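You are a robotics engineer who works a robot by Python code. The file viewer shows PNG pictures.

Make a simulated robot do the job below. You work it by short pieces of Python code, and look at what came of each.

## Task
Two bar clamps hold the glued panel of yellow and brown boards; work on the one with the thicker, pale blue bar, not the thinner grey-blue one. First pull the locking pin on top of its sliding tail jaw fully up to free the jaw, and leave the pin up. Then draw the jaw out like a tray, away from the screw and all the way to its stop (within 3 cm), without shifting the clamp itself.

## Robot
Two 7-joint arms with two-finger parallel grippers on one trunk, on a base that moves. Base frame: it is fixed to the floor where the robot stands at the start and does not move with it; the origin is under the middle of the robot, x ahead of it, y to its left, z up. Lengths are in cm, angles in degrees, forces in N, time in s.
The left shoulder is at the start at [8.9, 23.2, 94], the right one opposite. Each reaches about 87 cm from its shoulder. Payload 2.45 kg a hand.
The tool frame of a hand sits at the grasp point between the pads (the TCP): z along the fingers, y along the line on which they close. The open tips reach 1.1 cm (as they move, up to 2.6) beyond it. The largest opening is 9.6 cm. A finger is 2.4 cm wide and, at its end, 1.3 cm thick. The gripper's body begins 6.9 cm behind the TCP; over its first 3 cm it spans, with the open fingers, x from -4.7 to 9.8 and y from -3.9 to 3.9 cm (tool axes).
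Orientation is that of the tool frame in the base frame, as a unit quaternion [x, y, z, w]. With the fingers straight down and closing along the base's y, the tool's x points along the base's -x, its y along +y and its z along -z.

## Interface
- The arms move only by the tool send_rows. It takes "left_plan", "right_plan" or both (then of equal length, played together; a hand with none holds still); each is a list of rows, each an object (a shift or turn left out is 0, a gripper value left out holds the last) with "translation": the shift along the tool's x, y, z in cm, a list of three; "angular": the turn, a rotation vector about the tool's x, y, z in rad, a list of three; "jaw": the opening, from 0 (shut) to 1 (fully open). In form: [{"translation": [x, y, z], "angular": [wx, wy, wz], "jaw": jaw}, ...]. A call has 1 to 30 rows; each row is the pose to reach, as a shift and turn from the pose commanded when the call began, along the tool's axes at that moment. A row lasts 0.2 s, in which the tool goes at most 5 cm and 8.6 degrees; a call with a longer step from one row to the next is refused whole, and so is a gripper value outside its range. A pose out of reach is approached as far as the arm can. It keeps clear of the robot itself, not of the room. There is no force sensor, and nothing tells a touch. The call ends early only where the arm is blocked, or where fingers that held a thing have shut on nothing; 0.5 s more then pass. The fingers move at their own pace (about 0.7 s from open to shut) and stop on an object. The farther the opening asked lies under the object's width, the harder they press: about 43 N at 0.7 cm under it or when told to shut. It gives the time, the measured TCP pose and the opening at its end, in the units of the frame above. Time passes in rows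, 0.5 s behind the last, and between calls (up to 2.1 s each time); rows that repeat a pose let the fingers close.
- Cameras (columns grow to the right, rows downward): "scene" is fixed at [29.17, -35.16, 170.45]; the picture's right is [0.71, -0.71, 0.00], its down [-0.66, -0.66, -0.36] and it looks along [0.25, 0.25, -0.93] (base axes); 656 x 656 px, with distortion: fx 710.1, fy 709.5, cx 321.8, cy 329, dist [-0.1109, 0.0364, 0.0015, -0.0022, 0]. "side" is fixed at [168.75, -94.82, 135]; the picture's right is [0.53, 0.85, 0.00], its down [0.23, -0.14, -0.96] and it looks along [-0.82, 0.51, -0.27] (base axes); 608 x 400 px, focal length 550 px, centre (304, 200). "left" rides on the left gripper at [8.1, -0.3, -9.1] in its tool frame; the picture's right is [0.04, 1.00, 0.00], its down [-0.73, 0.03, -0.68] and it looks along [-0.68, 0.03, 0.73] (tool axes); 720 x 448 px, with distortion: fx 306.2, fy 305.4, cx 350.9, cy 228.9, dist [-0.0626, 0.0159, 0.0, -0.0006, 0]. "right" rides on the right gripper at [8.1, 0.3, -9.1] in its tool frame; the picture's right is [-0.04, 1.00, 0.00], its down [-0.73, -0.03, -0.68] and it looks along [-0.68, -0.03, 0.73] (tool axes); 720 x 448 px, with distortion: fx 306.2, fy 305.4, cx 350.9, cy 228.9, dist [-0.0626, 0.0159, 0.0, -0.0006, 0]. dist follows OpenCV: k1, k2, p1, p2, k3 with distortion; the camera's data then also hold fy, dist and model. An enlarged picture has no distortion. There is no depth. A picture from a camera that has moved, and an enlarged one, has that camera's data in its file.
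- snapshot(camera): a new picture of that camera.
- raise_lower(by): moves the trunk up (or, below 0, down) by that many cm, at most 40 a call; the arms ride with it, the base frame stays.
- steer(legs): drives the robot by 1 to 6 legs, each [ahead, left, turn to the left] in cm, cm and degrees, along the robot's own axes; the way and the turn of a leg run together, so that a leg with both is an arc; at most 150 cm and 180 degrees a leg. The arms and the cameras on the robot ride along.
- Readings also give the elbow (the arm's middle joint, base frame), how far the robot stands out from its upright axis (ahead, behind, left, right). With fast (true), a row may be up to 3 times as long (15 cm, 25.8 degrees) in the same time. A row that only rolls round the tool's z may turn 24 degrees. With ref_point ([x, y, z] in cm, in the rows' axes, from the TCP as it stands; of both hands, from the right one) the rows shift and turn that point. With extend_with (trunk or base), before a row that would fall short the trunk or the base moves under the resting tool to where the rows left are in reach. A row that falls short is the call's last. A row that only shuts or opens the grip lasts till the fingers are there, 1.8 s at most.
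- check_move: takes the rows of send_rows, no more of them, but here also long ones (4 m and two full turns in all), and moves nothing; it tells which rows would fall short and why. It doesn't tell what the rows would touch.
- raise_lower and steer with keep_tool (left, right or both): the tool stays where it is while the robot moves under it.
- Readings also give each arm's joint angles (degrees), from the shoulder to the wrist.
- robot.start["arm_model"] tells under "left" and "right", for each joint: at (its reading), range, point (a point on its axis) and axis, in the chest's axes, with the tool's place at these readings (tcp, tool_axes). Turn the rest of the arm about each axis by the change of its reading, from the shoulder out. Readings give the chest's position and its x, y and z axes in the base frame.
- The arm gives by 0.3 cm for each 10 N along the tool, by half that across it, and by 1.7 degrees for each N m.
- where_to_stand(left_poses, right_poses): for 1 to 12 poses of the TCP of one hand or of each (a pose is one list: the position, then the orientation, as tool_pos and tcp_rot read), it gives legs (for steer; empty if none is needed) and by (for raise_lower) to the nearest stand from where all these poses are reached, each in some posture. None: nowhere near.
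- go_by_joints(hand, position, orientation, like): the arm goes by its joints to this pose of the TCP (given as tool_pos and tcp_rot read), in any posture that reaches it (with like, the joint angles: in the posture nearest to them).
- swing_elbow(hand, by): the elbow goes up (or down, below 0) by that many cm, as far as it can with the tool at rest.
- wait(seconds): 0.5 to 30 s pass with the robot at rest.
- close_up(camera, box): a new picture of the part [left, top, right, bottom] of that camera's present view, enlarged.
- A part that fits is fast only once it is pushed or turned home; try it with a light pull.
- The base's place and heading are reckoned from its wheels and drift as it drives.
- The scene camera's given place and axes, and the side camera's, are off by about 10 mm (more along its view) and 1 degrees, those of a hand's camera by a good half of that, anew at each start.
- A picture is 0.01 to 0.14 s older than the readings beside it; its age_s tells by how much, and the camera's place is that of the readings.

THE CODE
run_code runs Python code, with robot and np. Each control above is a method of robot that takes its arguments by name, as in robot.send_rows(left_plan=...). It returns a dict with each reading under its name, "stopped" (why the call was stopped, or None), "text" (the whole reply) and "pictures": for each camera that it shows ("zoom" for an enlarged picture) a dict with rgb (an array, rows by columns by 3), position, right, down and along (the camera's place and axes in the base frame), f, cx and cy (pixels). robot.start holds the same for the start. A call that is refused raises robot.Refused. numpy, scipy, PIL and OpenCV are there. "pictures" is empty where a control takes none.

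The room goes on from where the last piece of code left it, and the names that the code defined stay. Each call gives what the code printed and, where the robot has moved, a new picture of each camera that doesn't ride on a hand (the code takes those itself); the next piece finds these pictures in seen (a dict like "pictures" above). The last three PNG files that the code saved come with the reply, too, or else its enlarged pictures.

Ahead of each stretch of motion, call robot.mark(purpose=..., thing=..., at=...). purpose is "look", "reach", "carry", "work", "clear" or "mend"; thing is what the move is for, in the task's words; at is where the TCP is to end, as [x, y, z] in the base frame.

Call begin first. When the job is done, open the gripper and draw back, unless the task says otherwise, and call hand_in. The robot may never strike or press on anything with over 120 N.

Request:
begin()

```text
The code runs in /workdir/runs/start0.
t: 0.0
left_tool_pos: [44.88, 5.67, 107.04]
left_tcp_rot: [0.0, 1.0, 0.001, -0.001]
left_opening: 9.6
left_joint angles: [143.1, 20.8, -75.5, 87.0, -56.9, 115.1, -102.0]
left_elbow: [36.07, 32.89, 112.94]
right_tool_pos: [32.51, -31.65, 108.76]
right_tcp_rot: [0.002, 1.0, -0.001, 0.0]
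right_opening: 9.61
right_joint angles: [28.9, 130.9, 33.0, 109.0, 145.5, -107.5, 37.7]
right_elbow: [7.72, -48.03, 117.69]
trunk travel left (down, up): [-11.3, 45.4]
robot x, y, heading: [0.08, -0.19, -0.3]
stands out: [49.6, 31.0, 39.8, 56.5]
chest position: [7.37, -0.16, 94.46]
chest axes: [[0.9414, 0.0005, -0.3373], [0.0, 1.0, 0.0016], [0.3373, -0.0015, 0.9414]]
at 0 s; pictures: scene, side
```

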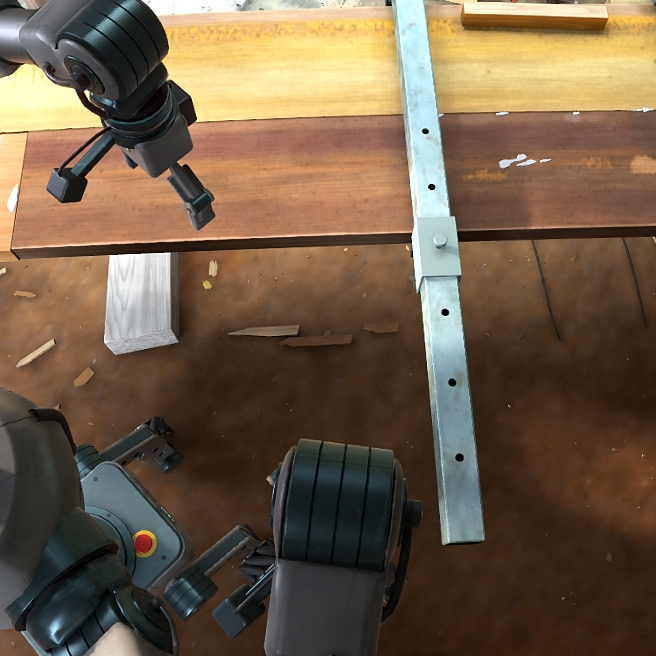

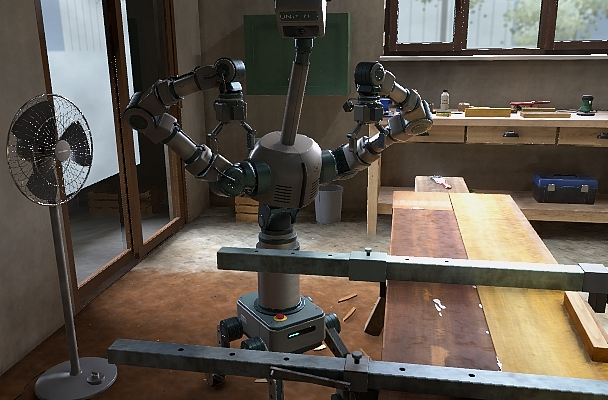

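```python
from PIL import Image
print(robot.start.keys())
print(robot.start['text'])
for k,v in robot.start['pictures'].items():
    print(k,{a:b for a,b in v.items() if a!='rgb'})
z1=robot.close_up(camera='scene',box=[380,190,500,310])
z2=robot.close_up(camera='side',box=[310,225,420,305])
z3=robot.close_up(camera='side',box=[90,200,608,400])
print(z1['text'])
print({a:b for a,b in z1['pictures']['zoom'].items() if a!='rgb'})
```

```text
dict_keys(['stopped', 'text', 't', 'left_tool_pos', 'left_tcp_rot', 'left_opening', 'left_joint angles', 'left_elbow', 'right_tool_pos', 'right_tcp_rot', 'right_opening', 'right_joint angles', 'right_elbow', 'trunk travel left (down, up)', 'robot x, y, heading', 'stands out', 'chest position', 'chest axes', 'pictures', 'arm_model'])
t: 0.0
left_tool_pos: [44.88, 5.67, 107.04]
left_tcp_rot: [0.0, 1.0, 0.001, -0.001]
left_opening: 9.6
left_joint angles: [143.1, 20.8, -75.5, 87.0, -56.9, 115.1, -102.0]
left_elbow: [36.07, 32.89, 112.94]
right_tool_pos: [32.51, -31.65, 108.76]
right_tcp_rot: [0.002, 1.0, -0.001, 0.0]
right_opening: 9.61
right_joint angles: [28.9, 130.9, 33.0, 109.0, 145.5, -107.5, 37.7]
right_elbow: [7.72, -48.03, 117.69]
trunk travel left (down, up): [-11.3, 45.4]
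robot x, y, heading: [0.08, -0.19, -0.3]
stands out: [49.6, 31.0, 39.8, 56.5]
chest position: [7.37, -0.16, 94.46]
chest axes: [[0.9414, 0.0005, -0.3373], [0.0, 1.0, 0.0016], [0.3373, -0.0015, 0.9414]]
scene {'position': array([ 29.17, -35.16, 170.45]), 'right': array([ 0.7075, -0.7067,  0.    ]), 'down': array([-0.6604, -0.661 , -0.3563]), 'along': array([ 0.2518,  0.2521, -0.9344]), 'f': 710.1, 'cx': 321.8, 'cy': 329.0, 'fy': 709.5, 'dist': array([-0.1109,  0.0364,  0.0015, -0.0022,  0.    ]), 'model': 'radial', 'age_s': 0.089}
right {'position': array([ 24.15, -31.39, 117.73]), 'right': array([ 3.990e-02,  9.993e-01, -1.000e-04]), 'down': array([ 0.7329, -0.0292,  0.6797]), 'along': array([ 0.6791, -0.0272, -0.7335]), 'f': 306.2, 'cx': 350.9, 'cy': 228.9, 'fy': 305.4, 'dist': array([-0.0626,  0.0159,  0.    , -0.0006,  0.    ]), 'model': 'radial', 'age_s': 0.083}
left {'position': array([ 36.73,   5.48, 116.08]), 'right': array([-0.04  ,  0.9992,  0.001 ]), 'down': array([0.7334, 0.0287, 0.6792]), 'along': array([ 0.6786,  0.028 , -0.7339]), 'f': 306.2, 'cx': 350.9, 'cy': 228.9, 'fy': 305.4, 'dist': array([-0.0626,  0.0159,  0.    , -0.0006,  0.    ]), 'model': 'radial', 'age_s': 0.1}
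side {'position': array([168.75, -94.82, 135.  ]), 'right': array([0.5317, 0.8469, 0.    ]), 'down': array([ 0.2279, -0.1431, -0.9631]), 'along': array([-0.8157,  0.5121, -0.2691]), 'f': 549.5, 'cx': 304.0, 'cy': 200.0, 'age_s': 0.097}
5.36 times; it has an f, cx and cy of its own
{'position': array([ 29.17, -35.16, 170.45]), 'right': array([ 0.7075, -0.7067,  0.    ]), 'down': array([-0.6604, -0.661 , -0.3563]), 'along': array([ 0.2518,  0.2521, -0.9344]), 'f': 3805.0, 'cx': -312.2, 'cy': 756.8, 'age_s': 0.089}
at 0 s; pictures: 002_zoom.png, 003_zoom.png, 004_zoom.png
```

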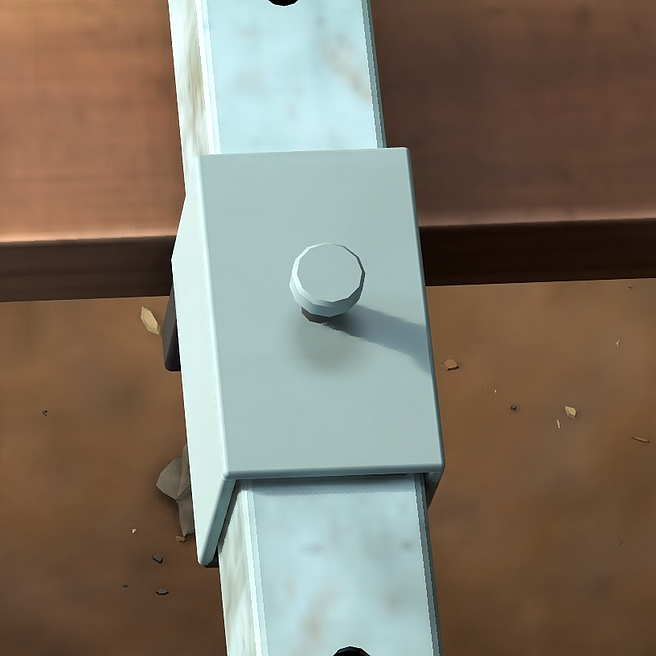

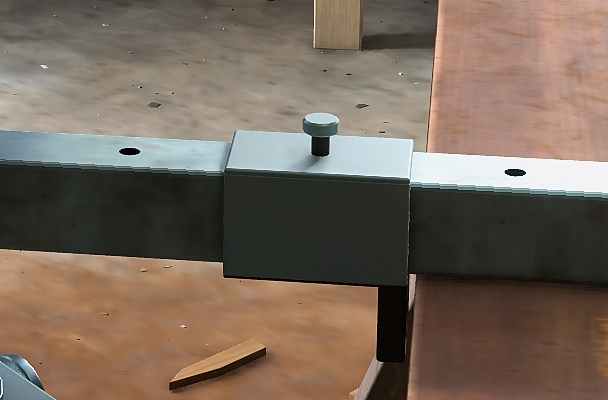

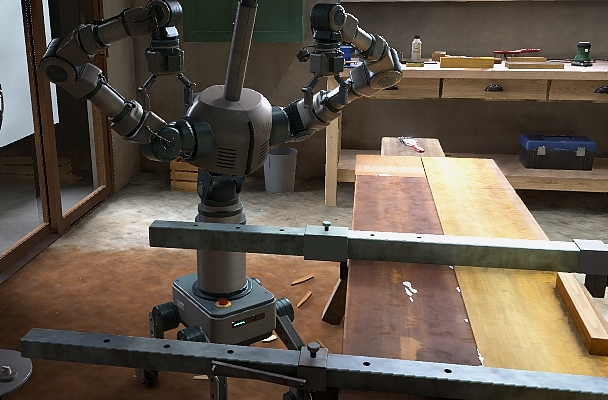

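```python
import cv2
from scipy.spatial.transform import Rotation as R
def ray(p,uv):
    u,v=uv
    if 'dist' in p and p.get('dist') is not None:
        K=np.array([[p['f'],0,p['cx']],[0,p.get('fy',p['f']),p['cy']],[0,0,1]])
        x,y=cv2.undistortPoints(np.array([[[u,v]]],float),K,np.array(p['dist']))[0,0]
    else:
        x=(u-p['cx'])/p['f']; y=(v-p['cy'])/p['f']
    d=p['along']+x*p['right']+y*p['down']
    return np.array(p['position'],float),d/np.linalg.norm(d)
def tri(*obs):
    A=np.zeros((3,3));b=np.zeros(3);rs=[]
    for p,uv in obs:
        o,d=ray(p,uv);M=np.eye(3)-np.outer(d,d);A+=M;b+=M@o;rs.append((o,M))
    X=np.linalg.solve(A,b)
    return X.round(2),[round(float(np.linalg.norm(M@(X-o))),2) for o,M in rs]
def onz(p,uv,z):
    o,d=ray(p,uv);return (o+d*(z-o[2])/d[2]).round(2)
def proj(p,X):
    d=np.array(X,float)-p['position'];c=np.array([d@p['right'],d@p['down'],d@p['along']])
    if 'dist' in p and p.get('dist') is not None:
        K=np.array([[p['f'],0,p['cx']],[0,p.get('fy',p['f']),p['cy']],[0,0,1]])
        return cv2.projectPoints(c[None],np.zeros(3),np.zeros(3),K,np.array(p['dist']))[0][0,0].round(1)
    return np.array([p['cx']+p['f']*c[0]/c[2],p['cy']+p['f']*c[1]/c[2]]).round(1)
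A=z1['pictures']['zoom'];B=z2['pictures']['zoom'];C=z3['pictures']['zoom']
S=robot.start['pictures']['scene'];D=robot.start['pictures']['side']
print('pin top',tri((A,(329,273)),(B,(321,118))))
print('far-left screw side',tri((A,(202,155)),(B,(413,139))))
print('right screw side',tri((A,(408,148)),(B,(410,180))))
print('left tail',tri((A,(225,474)),(B,(235,131))))
print('right tail',tri((A,(443,466)),(B,(225,170))))
print('bar end L',tri((S,(447,543)),(D,(221,248))))
print('bar end R',tri((S,(485,541)),(D,(217,253))))
im=np.vstack([robot.start['pictures']['left']['rgb'],robot.start['pictures']['right']['rgb']])
Image.fromarray(im).save('hands.png')
z4=robot.close_up(camera='side',box=[200,225,310,305]);Image.fromarray(z4['pictures']['zoom']['rgb']).save('a.png')
z5=robot.close_up(camera='scene',box=[400,440,520,560]);Image.fromarray(z5['pictures']['zoom']['rgb']).save('b.png')
```

```text
pin top (array([ 71.31, -15.12,  87.95]), [0.12, 0.12])
far-left screw side (array([ 72.44, -10.21,  86.22]), [0.11, 0.11])
right screw side (array([ 76.32, -13.71,  86.13]), [0.1, 0.1])
left tail (array([ 66.38, -16.53,  85.97]), [0.13, 0.13])
right tail (array([ 70.33, -20.13,  85.97]), [0.1, 0.1])
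bar end L (array([ 43.66, -41.58,  84.54]), [0.15, 0.15])
bar end R (array([ 47.02, -44.41,  84.82]), [0.09, 0.09])
at 0 s; pictures: hands.png, a.png, b.png
```

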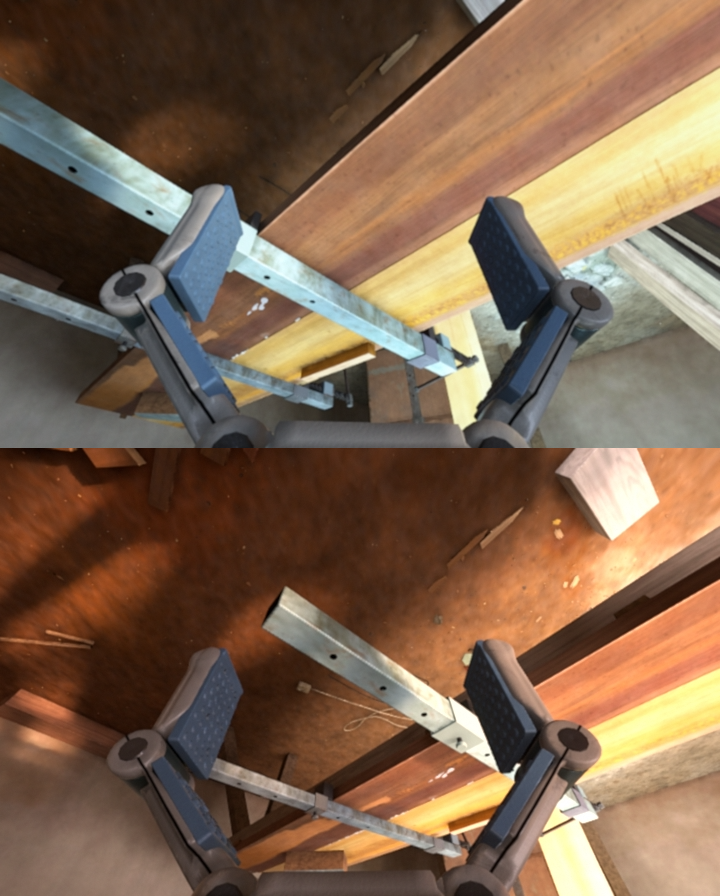

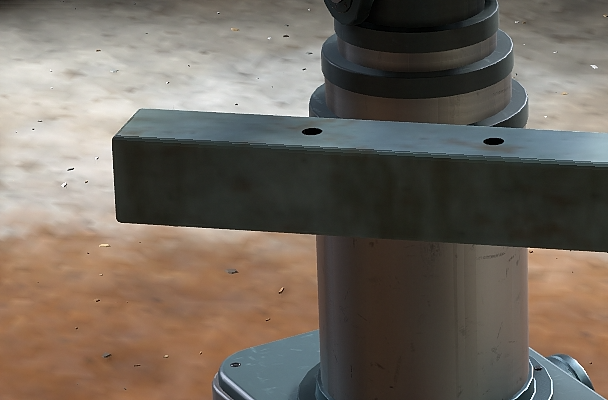

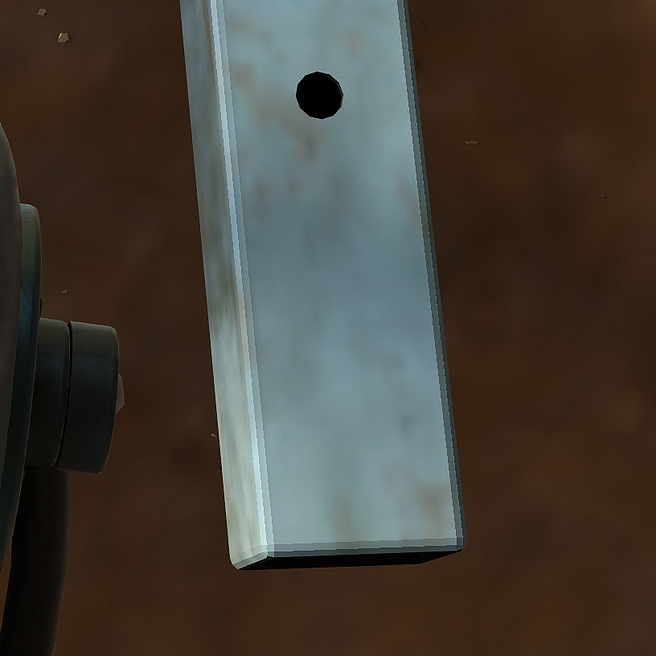

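```python
def quat(yaw,tilt=0):
    # fingers down, tool x = -u(yaw); tilt>0 leans the fingers toward +u
    r=R.from_euler('z',yaw,degrees=True)*R.from_euler('y',180-tilt,degrees=True)
    return r.as_quat()
u=np.array([np.cos(np.radians(47)),np.sin(np.radians(47)),0])
P=np.array([71.3,-15.1,87.5])
for tilt in (0,15,30):
    q=list(quat(47,tilt))
    poses=[list(P+[0,0,8])+q,list(P)+q,list(P+[0,0,-4])+q,list(P+[0,0,-4]-17*u)+q,list(P+[0,0,-4]-34*u)+q,list(P+[0,0,10]-34*u)+q]
    poses=[[float(x) for x in p] for p in poses]
    print(tilt,'R',robot.where_to_stand(right_poses=poses)['text'])
    print(tilt,'L',robot.where_to_stand(left_poses=poses)['text'])
print(robot.start['arm_model']['right'])
zr=robot.close_up(camera='right',box=[410,240,530,330]);Image.fromarray(zr['pictures']['zoom']['rgb']).save('a.png')
zr2=robot.close_up(camera='right',box=[200,120,620,440]);Image.fromarray(zr2['pictures']['zoom']['rgb']).save('b.png')
zs=robot.close_up(camera='side',box=[250,310,400,400]);Image.fromarray(zs['pictures']['zoom']['rgb']).save('c.png')
```

```text
0 R legs: [[15.0, 0.0, 0.0]]
by: 0.0
0 L legs: [[22.5, -22.5, 0.0]]
by: 0.0
15 R legs: [[15.0, 0.0, 0.0]]
by: 0.0
15 L legs: [[22.5, -22.5, 0.0]]
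by: 0.0
30 R legs: [[7.5, 0.0, 0.0]]
by: 0.0
30 L legs: [[15.0, -30.0, 0.0]]
by: 0.0
{'at': [28.87, 130.88, 32.96, 109.0, 145.49, -107.5, 37.71], 'range': [[-66.0, 170.0], [-23.0, 147.0], [-147.0, 147.0], [2.0, 144.0], [-164.0, 164.0], [-115.0, 115.0], [-172.0, 172.0]], 'point': [[1.52, -15.99, 0.03], [1.52, -23.09, 0.04], [-1.77, -30.87, 5.93], [-7.81, -47.92, 22.03], [-2.04, -43.83, 29.9], [11.05, -31.26, 41.51], [12.93, -31.28, 36.34]], 'axis': [[-0.0005, -1.0, 0.0015], [-0.8735, -0.0003, -0.4869], [-0.319, -0.7551, 0.5727], [-0.7838, 0.5499, 0.2885], [0.6077, 0.5833, 0.539], [0.5733, -0.7918, 0.2105], [0.3415, -0.0027, -0.9399]], 'slides': [False, False, False, False, False, False, False], 'tcp': [18.1, -31.32, 22.09], 'tool_axes': [[-0.9399, 0.0011, -0.3415], [0.002, 1.0, -0.0021], [0.3415, -0.0027, -0.9399]]}
at 0 s; pictures: scene, side, a.png, b.png, c.png
```

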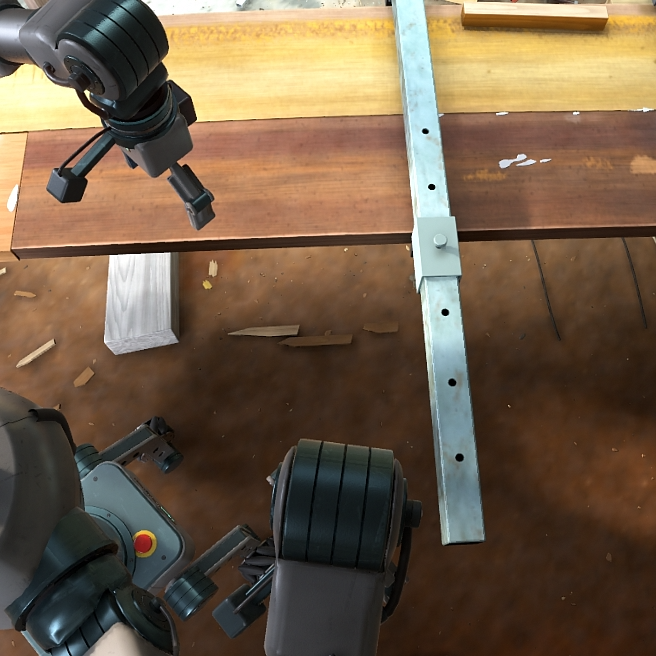

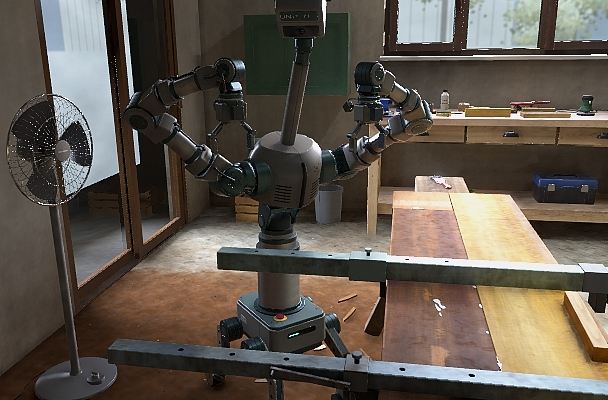

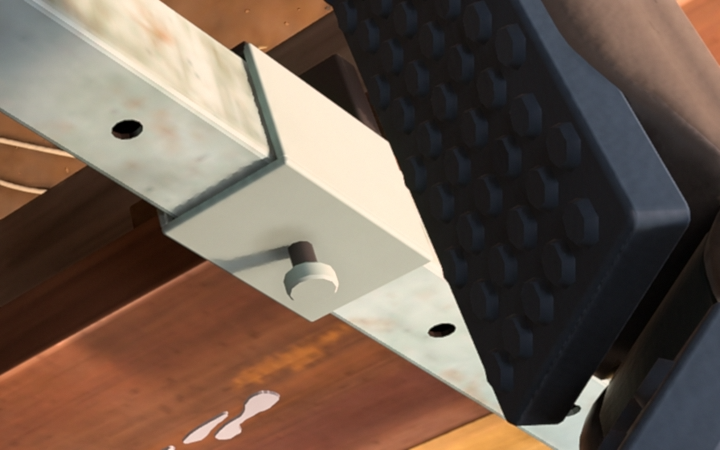

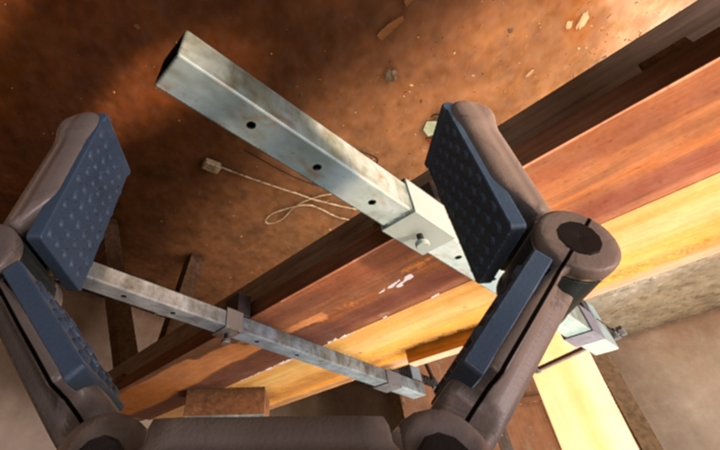

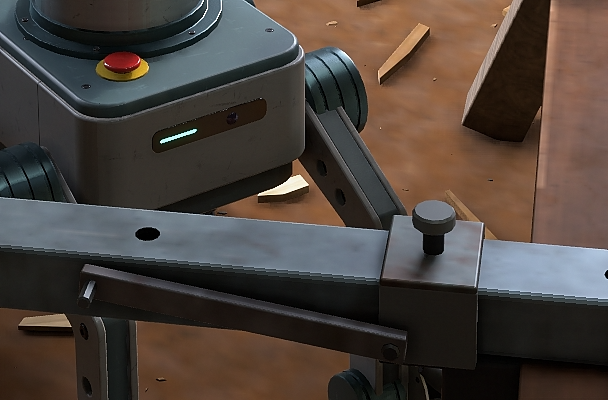

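```python
E=zr['pictures']['zoom'];F=zr2['pictures']['zoom'];G=zs['pictures']['zoom']
print('pin 3cam',tri((A,(329,273)),(B,(321,118)),(E,(314,292))))
print('pin side+right',tri((B,(321,118)),(E,(314,292))))
print('pin scene+right',tri((A,(329,273)),(E,(314,292))))
p2=tri((G,(434,210)),(F,(227,340)));print('other pin',p2)
d2=(p2[0]-G['position'])@G['along'];d1=(P-B['position'])@B['along']
print('bar height other',(357-293)/G['f']*d2,' target',(275-186)/B['f']*d1)
print('other bar width',onz(G,(150,212),84.3),onz(G,(120,261),84.3))
for uv in [(251,125),(317,167),(372,202),(458,257)]: print(onz(F,uv,85.5))
for uv in [(459,457),(452,382),(445,312),(431.5,187),(425.5,131)]: print(onz(S,uv,85.5))
for a,b in zip([(251,125),(317,167),(372,202),(458,257)],[(459,457),(452,382),(445,312),(431.5,187)]): print(tri((F,a),(S,b)))
print('panel edge',onz(S,(12,250),80),onz(S,(650,226),80))
print('trestle foot',onz(S,(113,354),0),onz(S,(180,343),0),onz(S,(104,342),5))
print('wheels',onz(S,(170,460),4),onz(S,(155,420),10),onz(S,(262,550),4))
# arm model
M=robot.start['arm_model']['right']
def fk(j,M=M):
    Rm=np.eye(3);t=np.zeros(3);pts=[]
    for i in range(7):
        a=np.array(M['axis'][i]);p=np.array(M['point'][i])
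        pts.append(Rm@p+t)
        r=R.from_rotvec(a*np.radians(j[i]-M['at'][i])).as_matrix()
        t=Rm@(p-r@p)+t;Rm=Rm@r
    return Rm@np.array(M['tcp'])+t,Rm@np.array(M['tool_axes']).T,pts
st=robot.start
Cp=np.array(st['chest position']);Ca=np.array(st['chest axes']).T
p,Rm,pts=fk(st['right_joint angles']);print(Cp+Ca@p,[(Cp+Ca@x).round(1) for x in pts])
```

```text
pin 3cam (array([ 70.77, -14.43,  87.45]), [0.95, 0.32, 0.97])
pin side+right (array([ 69.82, -13.93,  87.28]), [0.13, 0.13])
pin scene+right (array([ 72.21, -13.77,  85.91]), [0.78, 0.78])
other pin (array([103.63, -43.54,  85.02]), [0.18, 0.18])
bar height other 2.6673655816459387  target 4.311416779981801
other bar width [ 96.38 -52.83  84.3 ] [ 98.93 -55.74  84.3 ]
[ 50.16 -34.81  85.5 ]
[ 56.49 -27.9   85.5 ]
[ 62.8  -20.99  85.5 ]
[75.41 -7.27 85.5 ]
[ 52.1  -35.65  85.5 ]
[ 58.58 -28.78  85.5 ]
[ 65.05 -21.87  85.5 ]
[77.97 -8.04 85.5 ]
[84.53 -1.09 85.5 ]
(array([ 53.17, -35.44,  81.71]), [0.24, 0.24])
(array([ 59.65, -28.05,  82.34]), [0.49, 0.49])
(array([ 66.04, -20.8 ,  82.87]), [0.66, 0.66])
(array([78.83, -6.6 , 83.49]), [0.85, 0.85])
panel edge [30.42 29.78 80.  ] [ 99.75 -33.65  80.  ]
trestle foot [32.56 43.69  0.  ] [46.74 33.75  0.  ] [32.84 45.47  5.  ]
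wheels [25.32 11.63  4.  ] [29.08 19.47 10.  ] [ 26.64 -18.59   4.  ]
[ 31.84549051 -31.48593525 109.12795607] [array([  8.8, -16.1,  93.9]), array([  8.8, -23.2,  93.9]), array([  7.7, -31. , 100.6]), array([  7.4, -48.1, 117.8]), array([ 15.5, -44. , 123.2]), array([ 31.7, -31.5, 129.8]), array([ 31.8, -31.5, 124.3])]
at 0 s; pictures: none, as the robot has not moved
```

```python
robot.mark(purpose='reach',thing='locking pin of the pale blue bar clamp',at=[47.5,-31.7,108.8])
r=robot.steer(legs=[[15,0,0]])
print(r['text'])
h1=robot.snapshot(camera='right')['pictures']['right']
Image.fromarray(h1['rgb']).save('a.png')
c=proj(h1,[70.3,-14.2,86.5]);print(c)
def zoom(cam,c,w,h,name=None):
    z=robot.close_up(camera=cam,box=[int(c[0]-w/2),int(c[1]-h/2),int(c[0]+w/2),int(c[1]+h/2)])['pictures']['zoom']
    if name: Image.fromarray(z['rgb']).save(name)
    return z
H1=zoom('right',c,130,81,'b.png')
```

```text
t: 1.9
left_tool_pos: [60.1, 5.73, 107.03]
left_tcp_rot: [0.0, 1.0, 0.001, -0.001]
left_opening: 9.6
left_joint angles: [143.1, 20.8, -75.5, 87.1, -56.9, 115.2, -102.0]
left_elbow: [51.34, 32.69, 113.17]
right_tool_pos: [47.78, -31.7, 108.72]
right_tcp_rot: [0.002, 1.0, 0.0, 0.0]
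right_opening: 9.61
right_joint angles: [28.8, 130.9, 32.9, 108.9, 145.5, -107.5, 37.7]
right_elbow: [22.64, -47.95, 117.68]
trunk travel left (down, up): [-11.3, 45.4]
robot x, y, heading: [15.37, 0.22, 0.1]
stands out: [49.5, 30.0, 39.8, 56.6]
chest position: [22.66, -0.08, 94.58]
chest axes: [[0.9416, -0.0002, -0.3369], [0.0008, 1.0, 0.0015], [0.3369, -0.0017, 0.9415]]
[479.1 234.6]
at 2 s; pictures: scene, side, a.png, b.png
```

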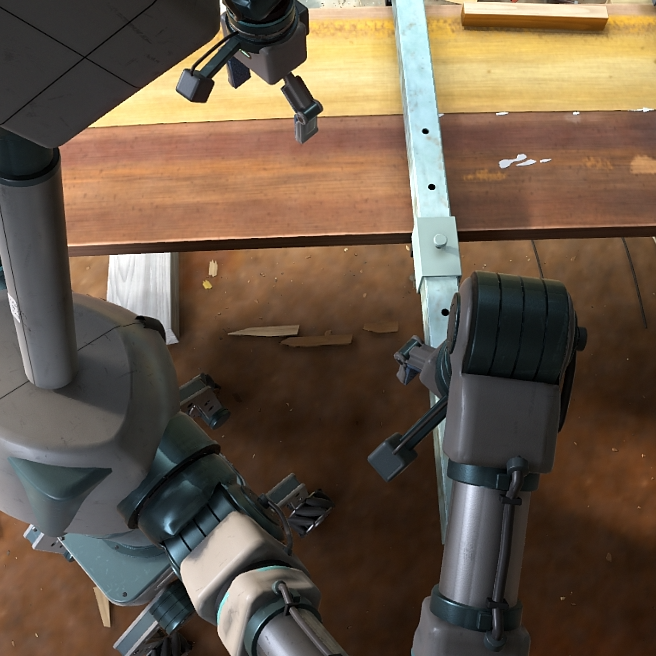

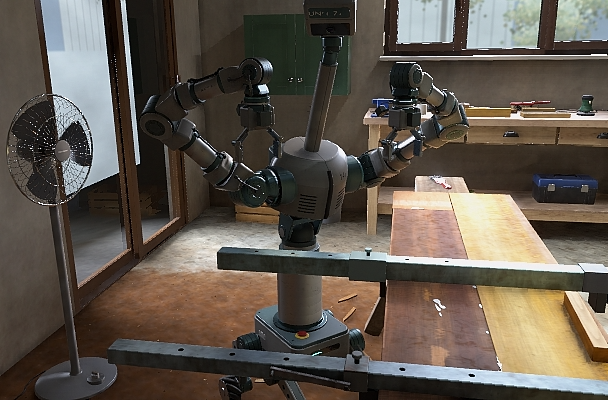

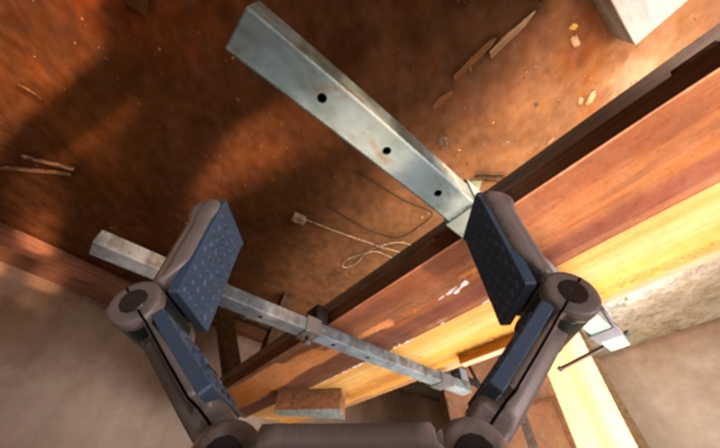

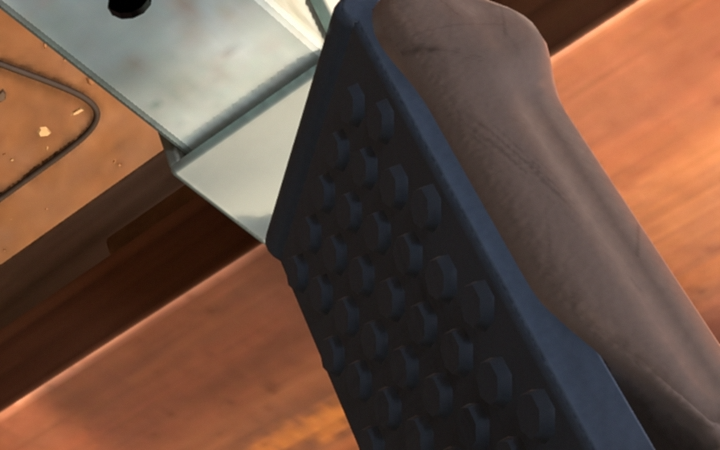

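```python
H1b=zoom('right',(380,145),200,124,'a.png')
for a,b in zip([(251,125),(317,167),(372,202)],[(322,97.5),(386.5,150.5),(437.5,193)]): print(tri((F,a),(h1,b)),onz(h1,b,85))
cmd={'p':np.array(r['right_tool_pos'],float),'R':R.from_quat(r['right_tcp_rot']),'jaw':1.0}
def rows_for(way):
    out=[]
    for p,Rr,j in way:
        row={'translation':[float(x) for x in cmd['R'].inv().apply(np.array(p)-cmd['p'])],
             'angular':[float(x) for x in (cmd['R'].inv()*Rr).as_rotvec()]}
        if j is not None: row['jaw']=float(j)
        out.append(row)
    return out
def line(p,Rr=None,jaw=None,n=5,ease=True):
    Rr=cmd['R'] if Rr is None else Rr
    rv=(cmd['R'].inv()*Rr).as_rotvec();way=[]
    for i in range(1,n+1):
        s=i/n
        if ease: s=0.5*s+0.5*(3*s*s-2*s**3)
        way.append((cmd['p']+s*(np.array(p)-cmd['p']),cmd['R']*R.from_rotvec(rv*s),None if jaw is None else cmd['jaw']+s*(jaw-cmd['jaw'])))
    return way
def play(way):
    res=robot.send_rows(right_plan=rows_for(way))
    cmd['p']=np.array(way[-1][0],float);cmd['R']=way[-1][1]
    for w in way:
        if w[2] is not None: cmd['jaw']=w[2]
    print('stopped',res['stopped'],'| t',res['t'],'| cmd',cmd['p'].round(2),'| at',res['right_tool_pos'],'rot err',np.degrees((cmd['R'].inv()*R.from_quat(res['right_tcp_rot'])).as_rotvec()).round(2),'open',res['right_opening'],res['right_joint angles'],res['right_elbow'])
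    if res['stopped']: print(res['text'])
    return res
R47=R.from_quat(quat(47.2))
way=line([70.3,-14.3,96],R47,jaw=0.45,n=10)
print(robot.check_move(right_plan=rows_for(way))['text'])
P=np.array([70.3,-14.3,87.3])
more=[(P+[0,0,1],R47,None),(P+[0,0,6],R47,None),(P+[0,0,-3],R47,None)]+[(P+[0,0,-3]-u*d,R47,None) for d in (5,10,15,20,25,30,35,38)]+[(P+[0,0,12]-u*35,R47,None)]
print(robot.check_move(right_plan=rows_for(way+more))['text'])
```

```text
(array([ 50.98, -34.9 ,  84.49]), [0.01, 0.01]) [ 50.8  -34.84  85.  ]
(array([ 57.69, -27.77,  84.3 ]), [0.0, 0.0]) [ 57.31 -27.84  85.  ]
(array([ 64.45, -20.56,  84.12]), [0.01, 0.01]) [ 63.8  -20.85  85.  ]
right hand would fall short: row 10 (row 10: joint 2 at its end (1 is at the shoulder); short by 1.6 cm and 2.0 degrees; another posture of the arm reaches the last pose; with extend_with the robot looks for a place from which the rows are in reach)
right hand would fall short: row 10, 11, 12, 22 (row 10: joint 2 at its end (1 is at the shoulder); short by 1.6 cm and 2.0 degrees; another posture of the arm reaches the last pose; with extend_with the robot looks for a place from which the rows are in reach)
at 2 s; pictures: scene, side, a.png
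```

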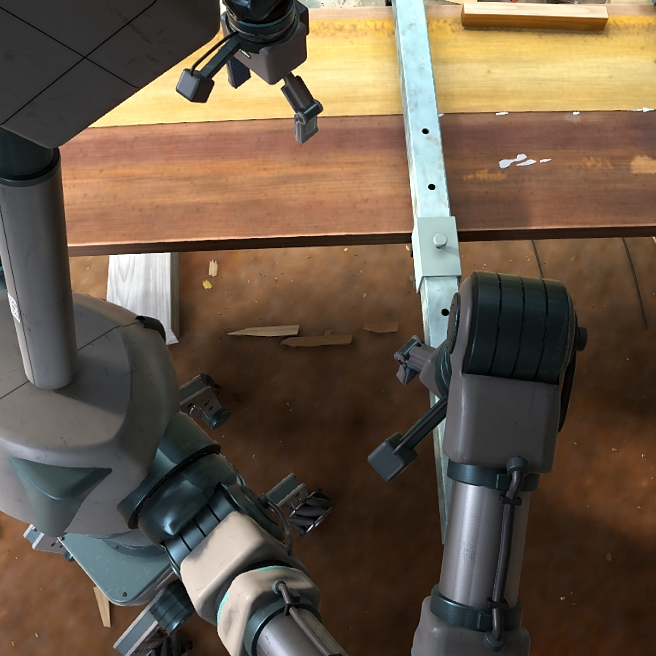

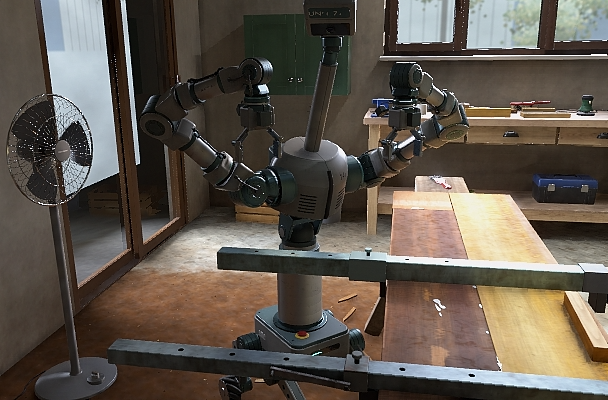

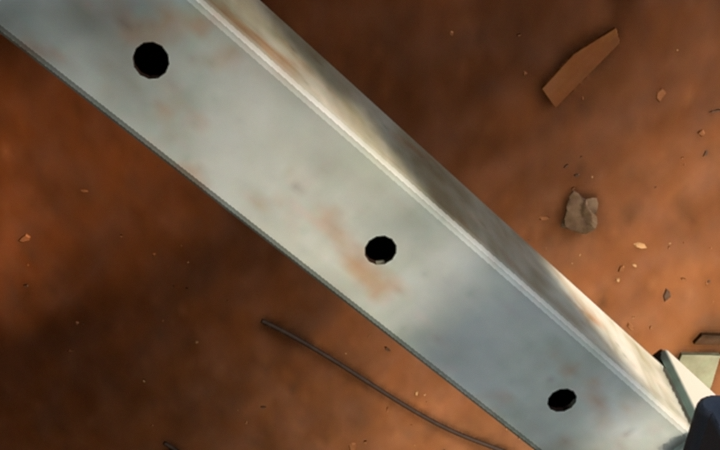

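```python
from scipy.optimize import minimize
lo,hi=np.array(M['range']).T
def best(p,Rr,Cp,Ca,j0):
    pc=Ca.T@(p-Cp);Rc=Ca.T@Rr.as_matrix()
    def eq(x):
        a,b,_=fk(x[:7]);return np.r_[a-pc,30*R.from_matrix(Rc.T@b).as_rotvec()]
    res=minimize(lambda x:-x[7]+1e-4*np.sum((x[:7]-j0)**2),np.r_[j0,0],constraints=[{'type':'eq','fun':eq},{'type':'ineq','fun':lambda x:np.r_[x[:7]-lo-x[7],hi-x[:7]-x[7]]}],method='SLSQP',options={'maxiter':80})
    return res.x[:7],res.x[7],np.abs(eq(res.x)).max(),Cp+Ca@fk(res.x[:7])[2][3]
b0=np.array([15.37,0.22,0]);Cp0=np.array(r['chest position']);Ca0=np.array(r['chest axes']).T
P=np.array([70.8,-13.8,86.7])
tests=[P+[0,0,9],P+[0,0,1],P+[0,0,-3],P+[0,0,-3]-18*u,P+[0,0,-3]-34*u,P+[0,0,10]-34*u]
for dx,dy,th in [(0,0,0),(8,0,0),(0,10,0),(0,0,15),(0,0,25),(4,8,0),(0,6,15),(0,8,20)]:
    Rz=R.from_euler('z',th,degrees=True).as_matrix()
    Cp=b0+[dx,dy,0]+Rz@(Cp0-b0);Ca=Rz@Ca0;j=np.array(r['right_joint angles']);out=[]
    for t in tests:
        j,m,e,el=best(t,R47,Cp,Ca,j);out.append((round(m),round(e,1),int(el[2])))
    print(dx,dy,th,out)
print(onz(D,(372,335),0))
```

```text
0 0 0 [(-3, np.float64(0.0), 108), (1, np.float64(0.0), 102), (2, np.float64(0.0), 100), (19, np.float64(0.0), 100), (7, np.float64(0.0), 93), (20, np.float64(0.0), 112)]
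8 0 0 [(4, np.float64(0.0), 109), (7, np.float64(0.0), 103), (8, np.float64(0.0), 101), (4, np.float64(0.0), 98), (-4, np.float64(0.0), 91), (-12, np.float64(0.0), 96)]
0 10 0 [(9, np.float64(0.0), 106), (13, np.float64(0.0), 101), (14, np.float64(0.0), 101), (24, np.float64(0.0), 103), (6, np.float64(0.0), 93), (-15, np.float64(0.0), 96)]
0 0 15 [(17, np.float64(0.0), 110), (22, np.float64(0.0), 105), (24, np.float64(0.0), 103), (10, np.float64(0.0), 95), (3, np.float64(0.0), 91), (-10, np.float64(0.0), 97)]
0 0 25 [(23, np.float64(0.0), 113), (29, np.float64(0.0), 109), (26, np.float64(0.0), 108), (5, np.float64(0.0), 92), (3, np.float64(0.0), 91), (-9, np.float64(0.0), 98)]
4 8 0 [(11, np.float64(0.0), 107), (15, np.float64(0.0), 102), (16, np.float64(0.0), 102), (15, np.float64(0.0), 98), (6, np.float64(0.0), 93), (-13, np.float64(0.0), 96)]
0 6 15 [(21, np.float64(0.0), 112), (27, np.float64(0.0), 108), (29, np.float64(0.0), 105), (8, np.float64(0.0), 94), (4, np.float64(0.0), 92), (-10, np.float64(0.0), 97)]
0 8 20 [(23, np.float64(0.0), 113), (30, np.float64(0.0), 109), (29, np.float64(0.0), 108), (6, np.float64(0.0), 93), (3, np.float64(0.0), 91), (-10, np.float64(0.0), 98)]
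[-16.49  60.48   0.  ]
at 2 s; pictures: none, as the robot has not moved
```

```python
yaw=46.9;u=np.array([np.cos(np.radians(yaw)),np.sin(np.radians(yaw)),0]);v=np.array([-u[1],u[0],0]);ez=np.array([0,0,1.])
Rt=R.from_quat(quat(yaw,15));R0=R.from_quat(quat(yaw,0))
print(Rt.as_matrix().round(2))
pre=P+9*ez-3*u
way=line(pre,Rt,jaw=0.45,n=9)
more=[(P+ez*1-0.5*u,Rt,None),(P+ez*5-0.5*u,Rt,None),(P-3*ez-1.5*u,R0,None)]+[(P-3*ez-u*d,R0,None) for d in (5,10,15,20,25,30,35)]+[(P+4*ez-u*35,R0,None),(P+8*ez-u*35,R0,None),(P+14*ez-u*28,R0,None)]
print(robot.check_move(right_plan=rows_for(way+more))['text'])
j=np.array(r['right_joint angles'])
for w in (way[-1:]+more):
    j,m,e,el=best(w[0],w[1],Cp0,Ca0,j);print(j.round(),round(m),el.round())
```

```text
[[-0.66 -0.73  0.18]
 [-0.71  0.68  0.19]
 [-0.26  0.   -0.97]]
right hand would fall short: row 20, 21, 22 (row 20: joint 6 at its end (1 is at the shoulder); short by 1.9 cm and 0.0 degrees; another posture of the arm reaches the last pose; with extend_with the robot looks for a place from which the rows are in reach)
[-41. 136.  88. 102. 111. -89.  13.] 11 [ 47. -45. 107.]
[-53. 137.  90. 105. 102. -84.  16.] 10 [ 50. -44. 102.]
[-48. 138.  90. 102. 106. -87.  14.] 9 [ 50. -44. 105.]
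[-58. 143.  90.  99. 101. -96.  16.] 4 [ 53. -41. 101.]
[-56. 137.  89. 105. 102. -95.  16.] 10 [ 51. -44. 101.]
[-49. 130.  81. 114. 106. -92.  15.] 17 [ 47. -48. 103.]
[-43. 121.  76. 121. 107. -91.  14.] 23 [ 43. -51. 103.]
[-41. 112.  75. 127. 107. -94.  12.] 17 [ 38. -54. 101.]
[-38. 103.  76. 132. 107. -98.   8.] 12 [ 33. -56.  99.]
[ -36.   93.   76.  135.  106. -103.    3.] 9 [ 28. -57.  96.]
[ -45.   83.   89.  137.  106. -108.   -4.] 7 [ 23. -58.  94.]
[ -68.   89.  124.  131.  116. -117.   -0.] -2 [ 26. -58.  96.]
[ 48. 117.  -1. 127. 127. -98. -15.] 17 [ 19. -54. 109.]
[ 26. 128.  22. 116. 136. -96. -14.] 19 [ 24. -50. 116.]
at 2 s; pictures: scene, side
```

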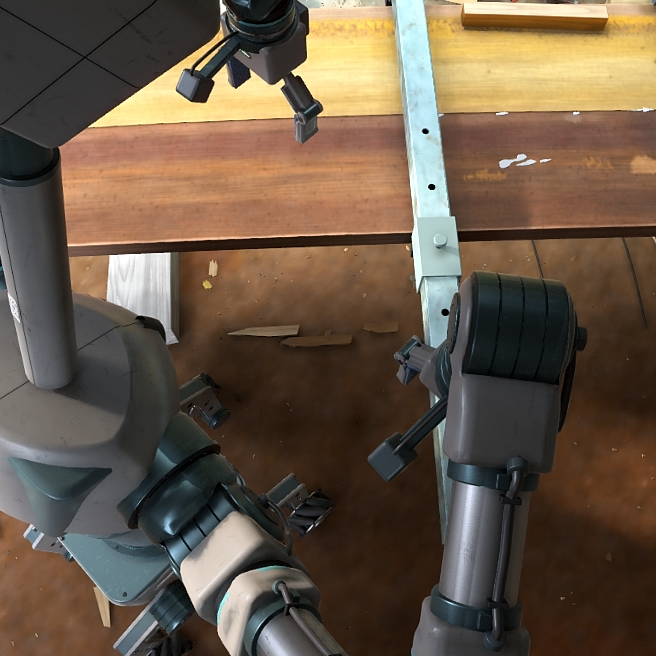

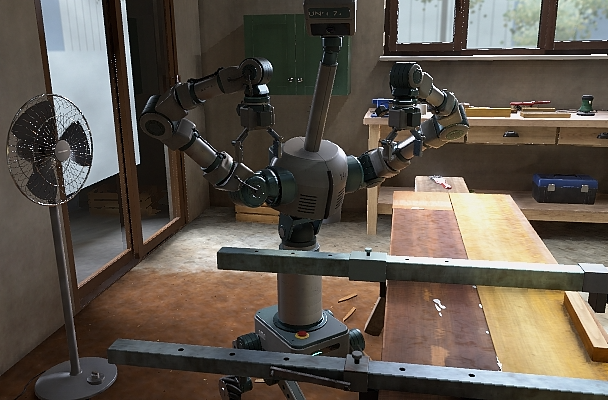

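```python
robot.mark(purpose='reach',thing='locking pin',at=[float(x) for x in pre])
r=play(way)
h2=robot.snapshot(camera='right')['pictures']['right']
Image.fromarray(h2['rgb']).save('a.png')
c=proj(h2,P);print(c)
H2=zoom('right',(c[0],c[1]+15),240,150,'b.png')
D2=zoom('side',(365,240),120,79,'c.png')
```

```text
stopped None | t 4.3 | cmd [ 68.75 -15.99  95.7 ] | at [68.58, -16.0, 95.96] rot err [-0.25 -0.01  0.01] open 4.26 [-18.2, 140.7, 58.1, 102.6, 127.2, -72.9, 4.5] [42.58, -42.88, 115.3]
[349.5 134.6]
at 4 s; pictures: scene, side, a.png, b.png, c.png
```

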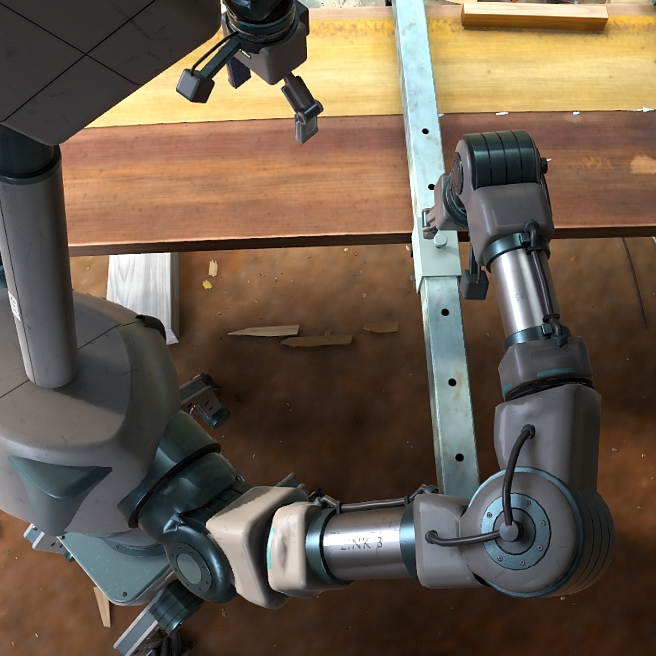

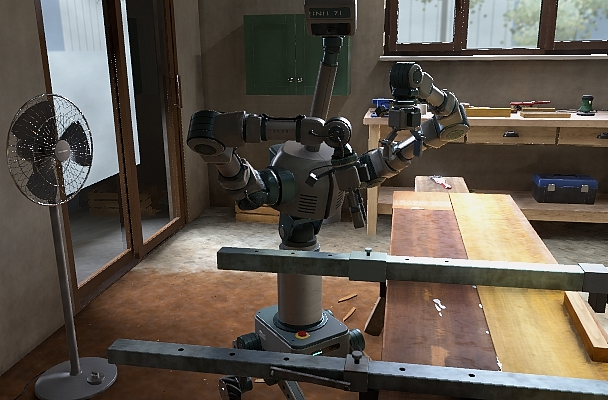

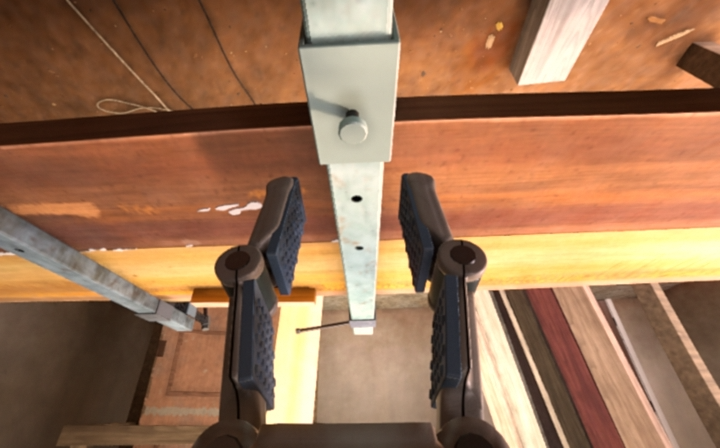

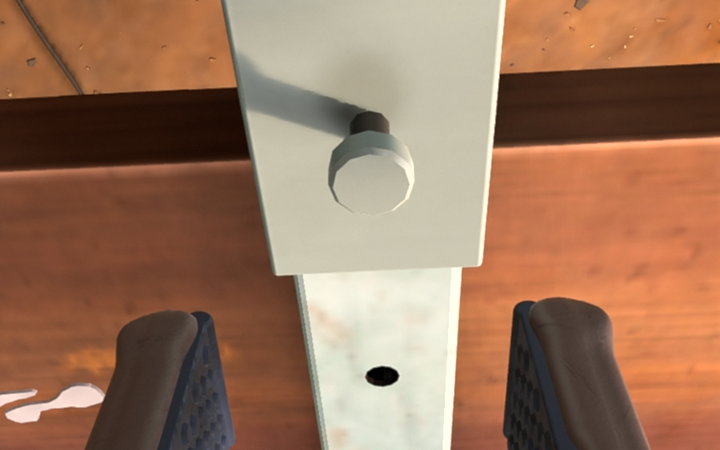

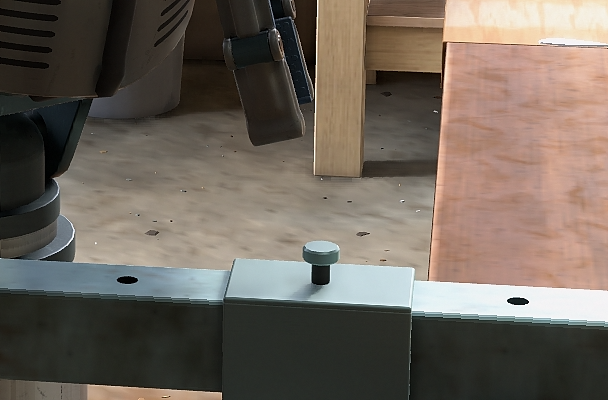

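```python
Tp=np.array(r['right_tool_pos']);TR=R.from_quat(r['right_tcp_rot'])
print('pin hand+side',tri((H2,(371,184)),(D2,(321,247))))
print('pin hand+hand0',tri((H2,(371,184)),(E,(314,292))))
print('pin hand+scene',tri((H2,(371,184)),(A,(329,273))))
print('jaw corner right tail hand+hand1',tri((h2,(299,47)),(H1,(173,176))))
print('hole',tri((H2,(382,376)),(E,(441,330))))
for z in (84.5,85,85.5):
    cs=[onz(H2,(274,276),z),onz(H2,(482,266),z),onz(h2,(400.5,42),z),onz(h2,(299,47),z)]
    print(z,np.mean(cs,0).round(2),[round(float(np.linalg.norm(cs[i]-cs[(i+1)%4])),2) for i in range(4)])
def tool(x): return Tp+TR.apply(x)
im=D2['rgb'].copy();im2=H2['rgb'].copy()
for sy in (-1,1):
  for sx in (-1.2,1.2):
    X=tool([sx,sy*2.13,2.4]);a=proj(D2,X);b=proj(H2,X);print(sy,sx,a,b)
    cv2.circle(im,tuple(int(k) for k in a),2,(255,0,0),-1);cv2.circle(im2,tuple(int(k) for k in b),2,(255,0,0),-1)
Image.fromarray(im).save('a.png');Image.fromarray(im2).save('b.png')
H2b=zoom('right',(358,255),280,174,'c.png')
```

```text
pin hand+side (array([ 70.15, -14.22,  87.36]), [0.1, 0.1])
pin hand+hand0 (array([ 70.56, -13.66,  86.84]), [0.11, 0.11])
pin hand+scene (array([ 69.83, -15.32,  89.42]), [0.73, 0.73])
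jaw corner right tail hand+hand1 (array([ 68.88, -19.21,  85.92]), [0.12, 0.12])
hole (array([77.34, -6.4 , 84.31]), [0.02, 0.02])
84.5 [ 70.69 -13.56  84.5 ] [5.8, 9.46, 5.75, 9.52]
85 [ 70.43 -13.83  85.  ] [5.64, 9.19, 5.58, 9.25]
85.5 [ 70.17 -14.1   85.5 ] [5.48, 8.93, 5.42, 8.99]
-1 -1.2 [310.8 129.4] [241.5 425.7]
-1 1.2 [261.1 139. ] [219.4 300.6]
1 -1.2 [318. 102.] [501.1 417.6]
1 1.2 [269.8 111.4] [511.3 290.3]
at 4 s; pictures: a.png, b.png, c.png
```

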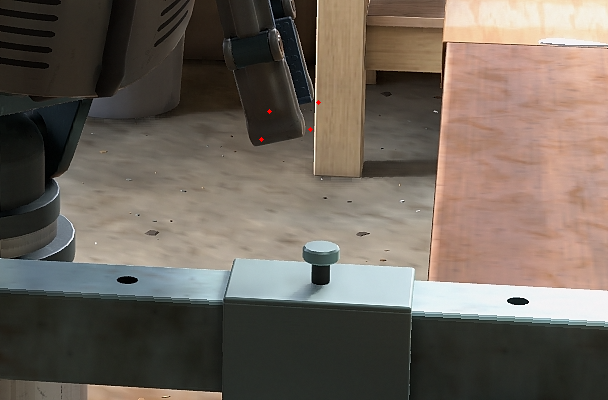

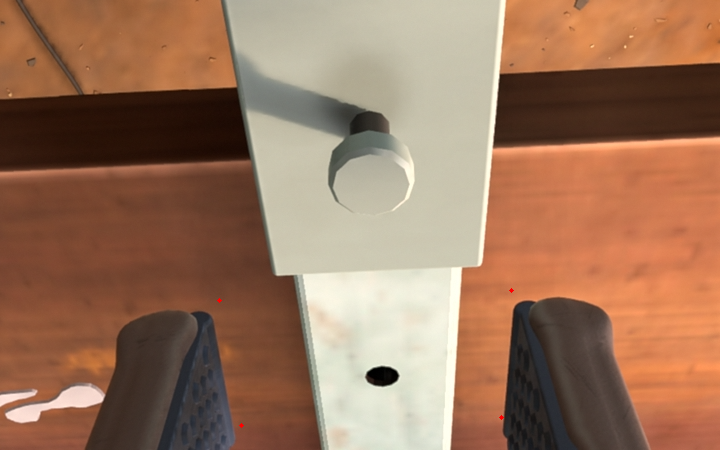

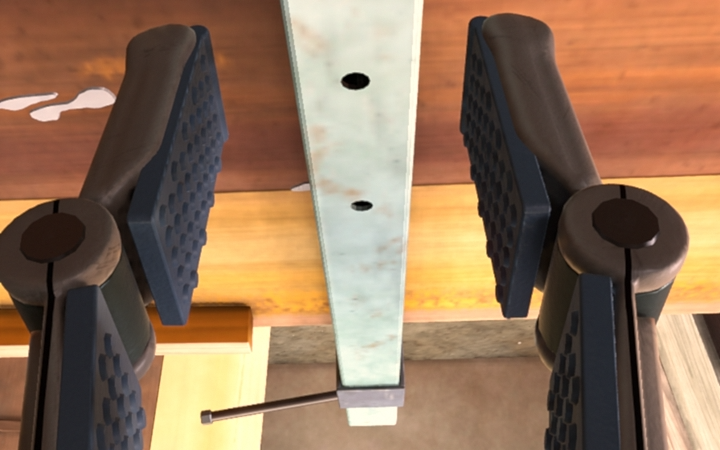

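```python
pin=np.array([70.3,-14.0,87.15])
cmd['p']=cmd['p']+0.8*(Tp-cmd['p'])
g=np.array([pin[0],pin[1],88.5])-0.43*u
robot.mark(purpose='reach',thing='locking pin',at=[float(x) for x in g])
r=play(line(g,Rt,jaw=0.32,n=5))
h3=robot.snapshot(camera='right')['pictures']['right']
Image.fromarray(h3['rgb']).save('a.png')
H3=zoom('right',(352,190),240,150,'b.png')
D3=zoom('side',(367,258),102,67,'c.png')
```

```text
stopped None | t 6.5 | cmd [ 70.01 -14.31  88.5 ] | at [70.01, -14.09, 88.61] rot err [-0.25 -0.27  0.11] open 3.23 [-28.2, 140.7, 60.5, 106.4, 117.6, -66.7, 10.3] [45.83, -42.88, 111.83]
at 7 s; pictures: scene, side, a.png, b.png, c.png
```

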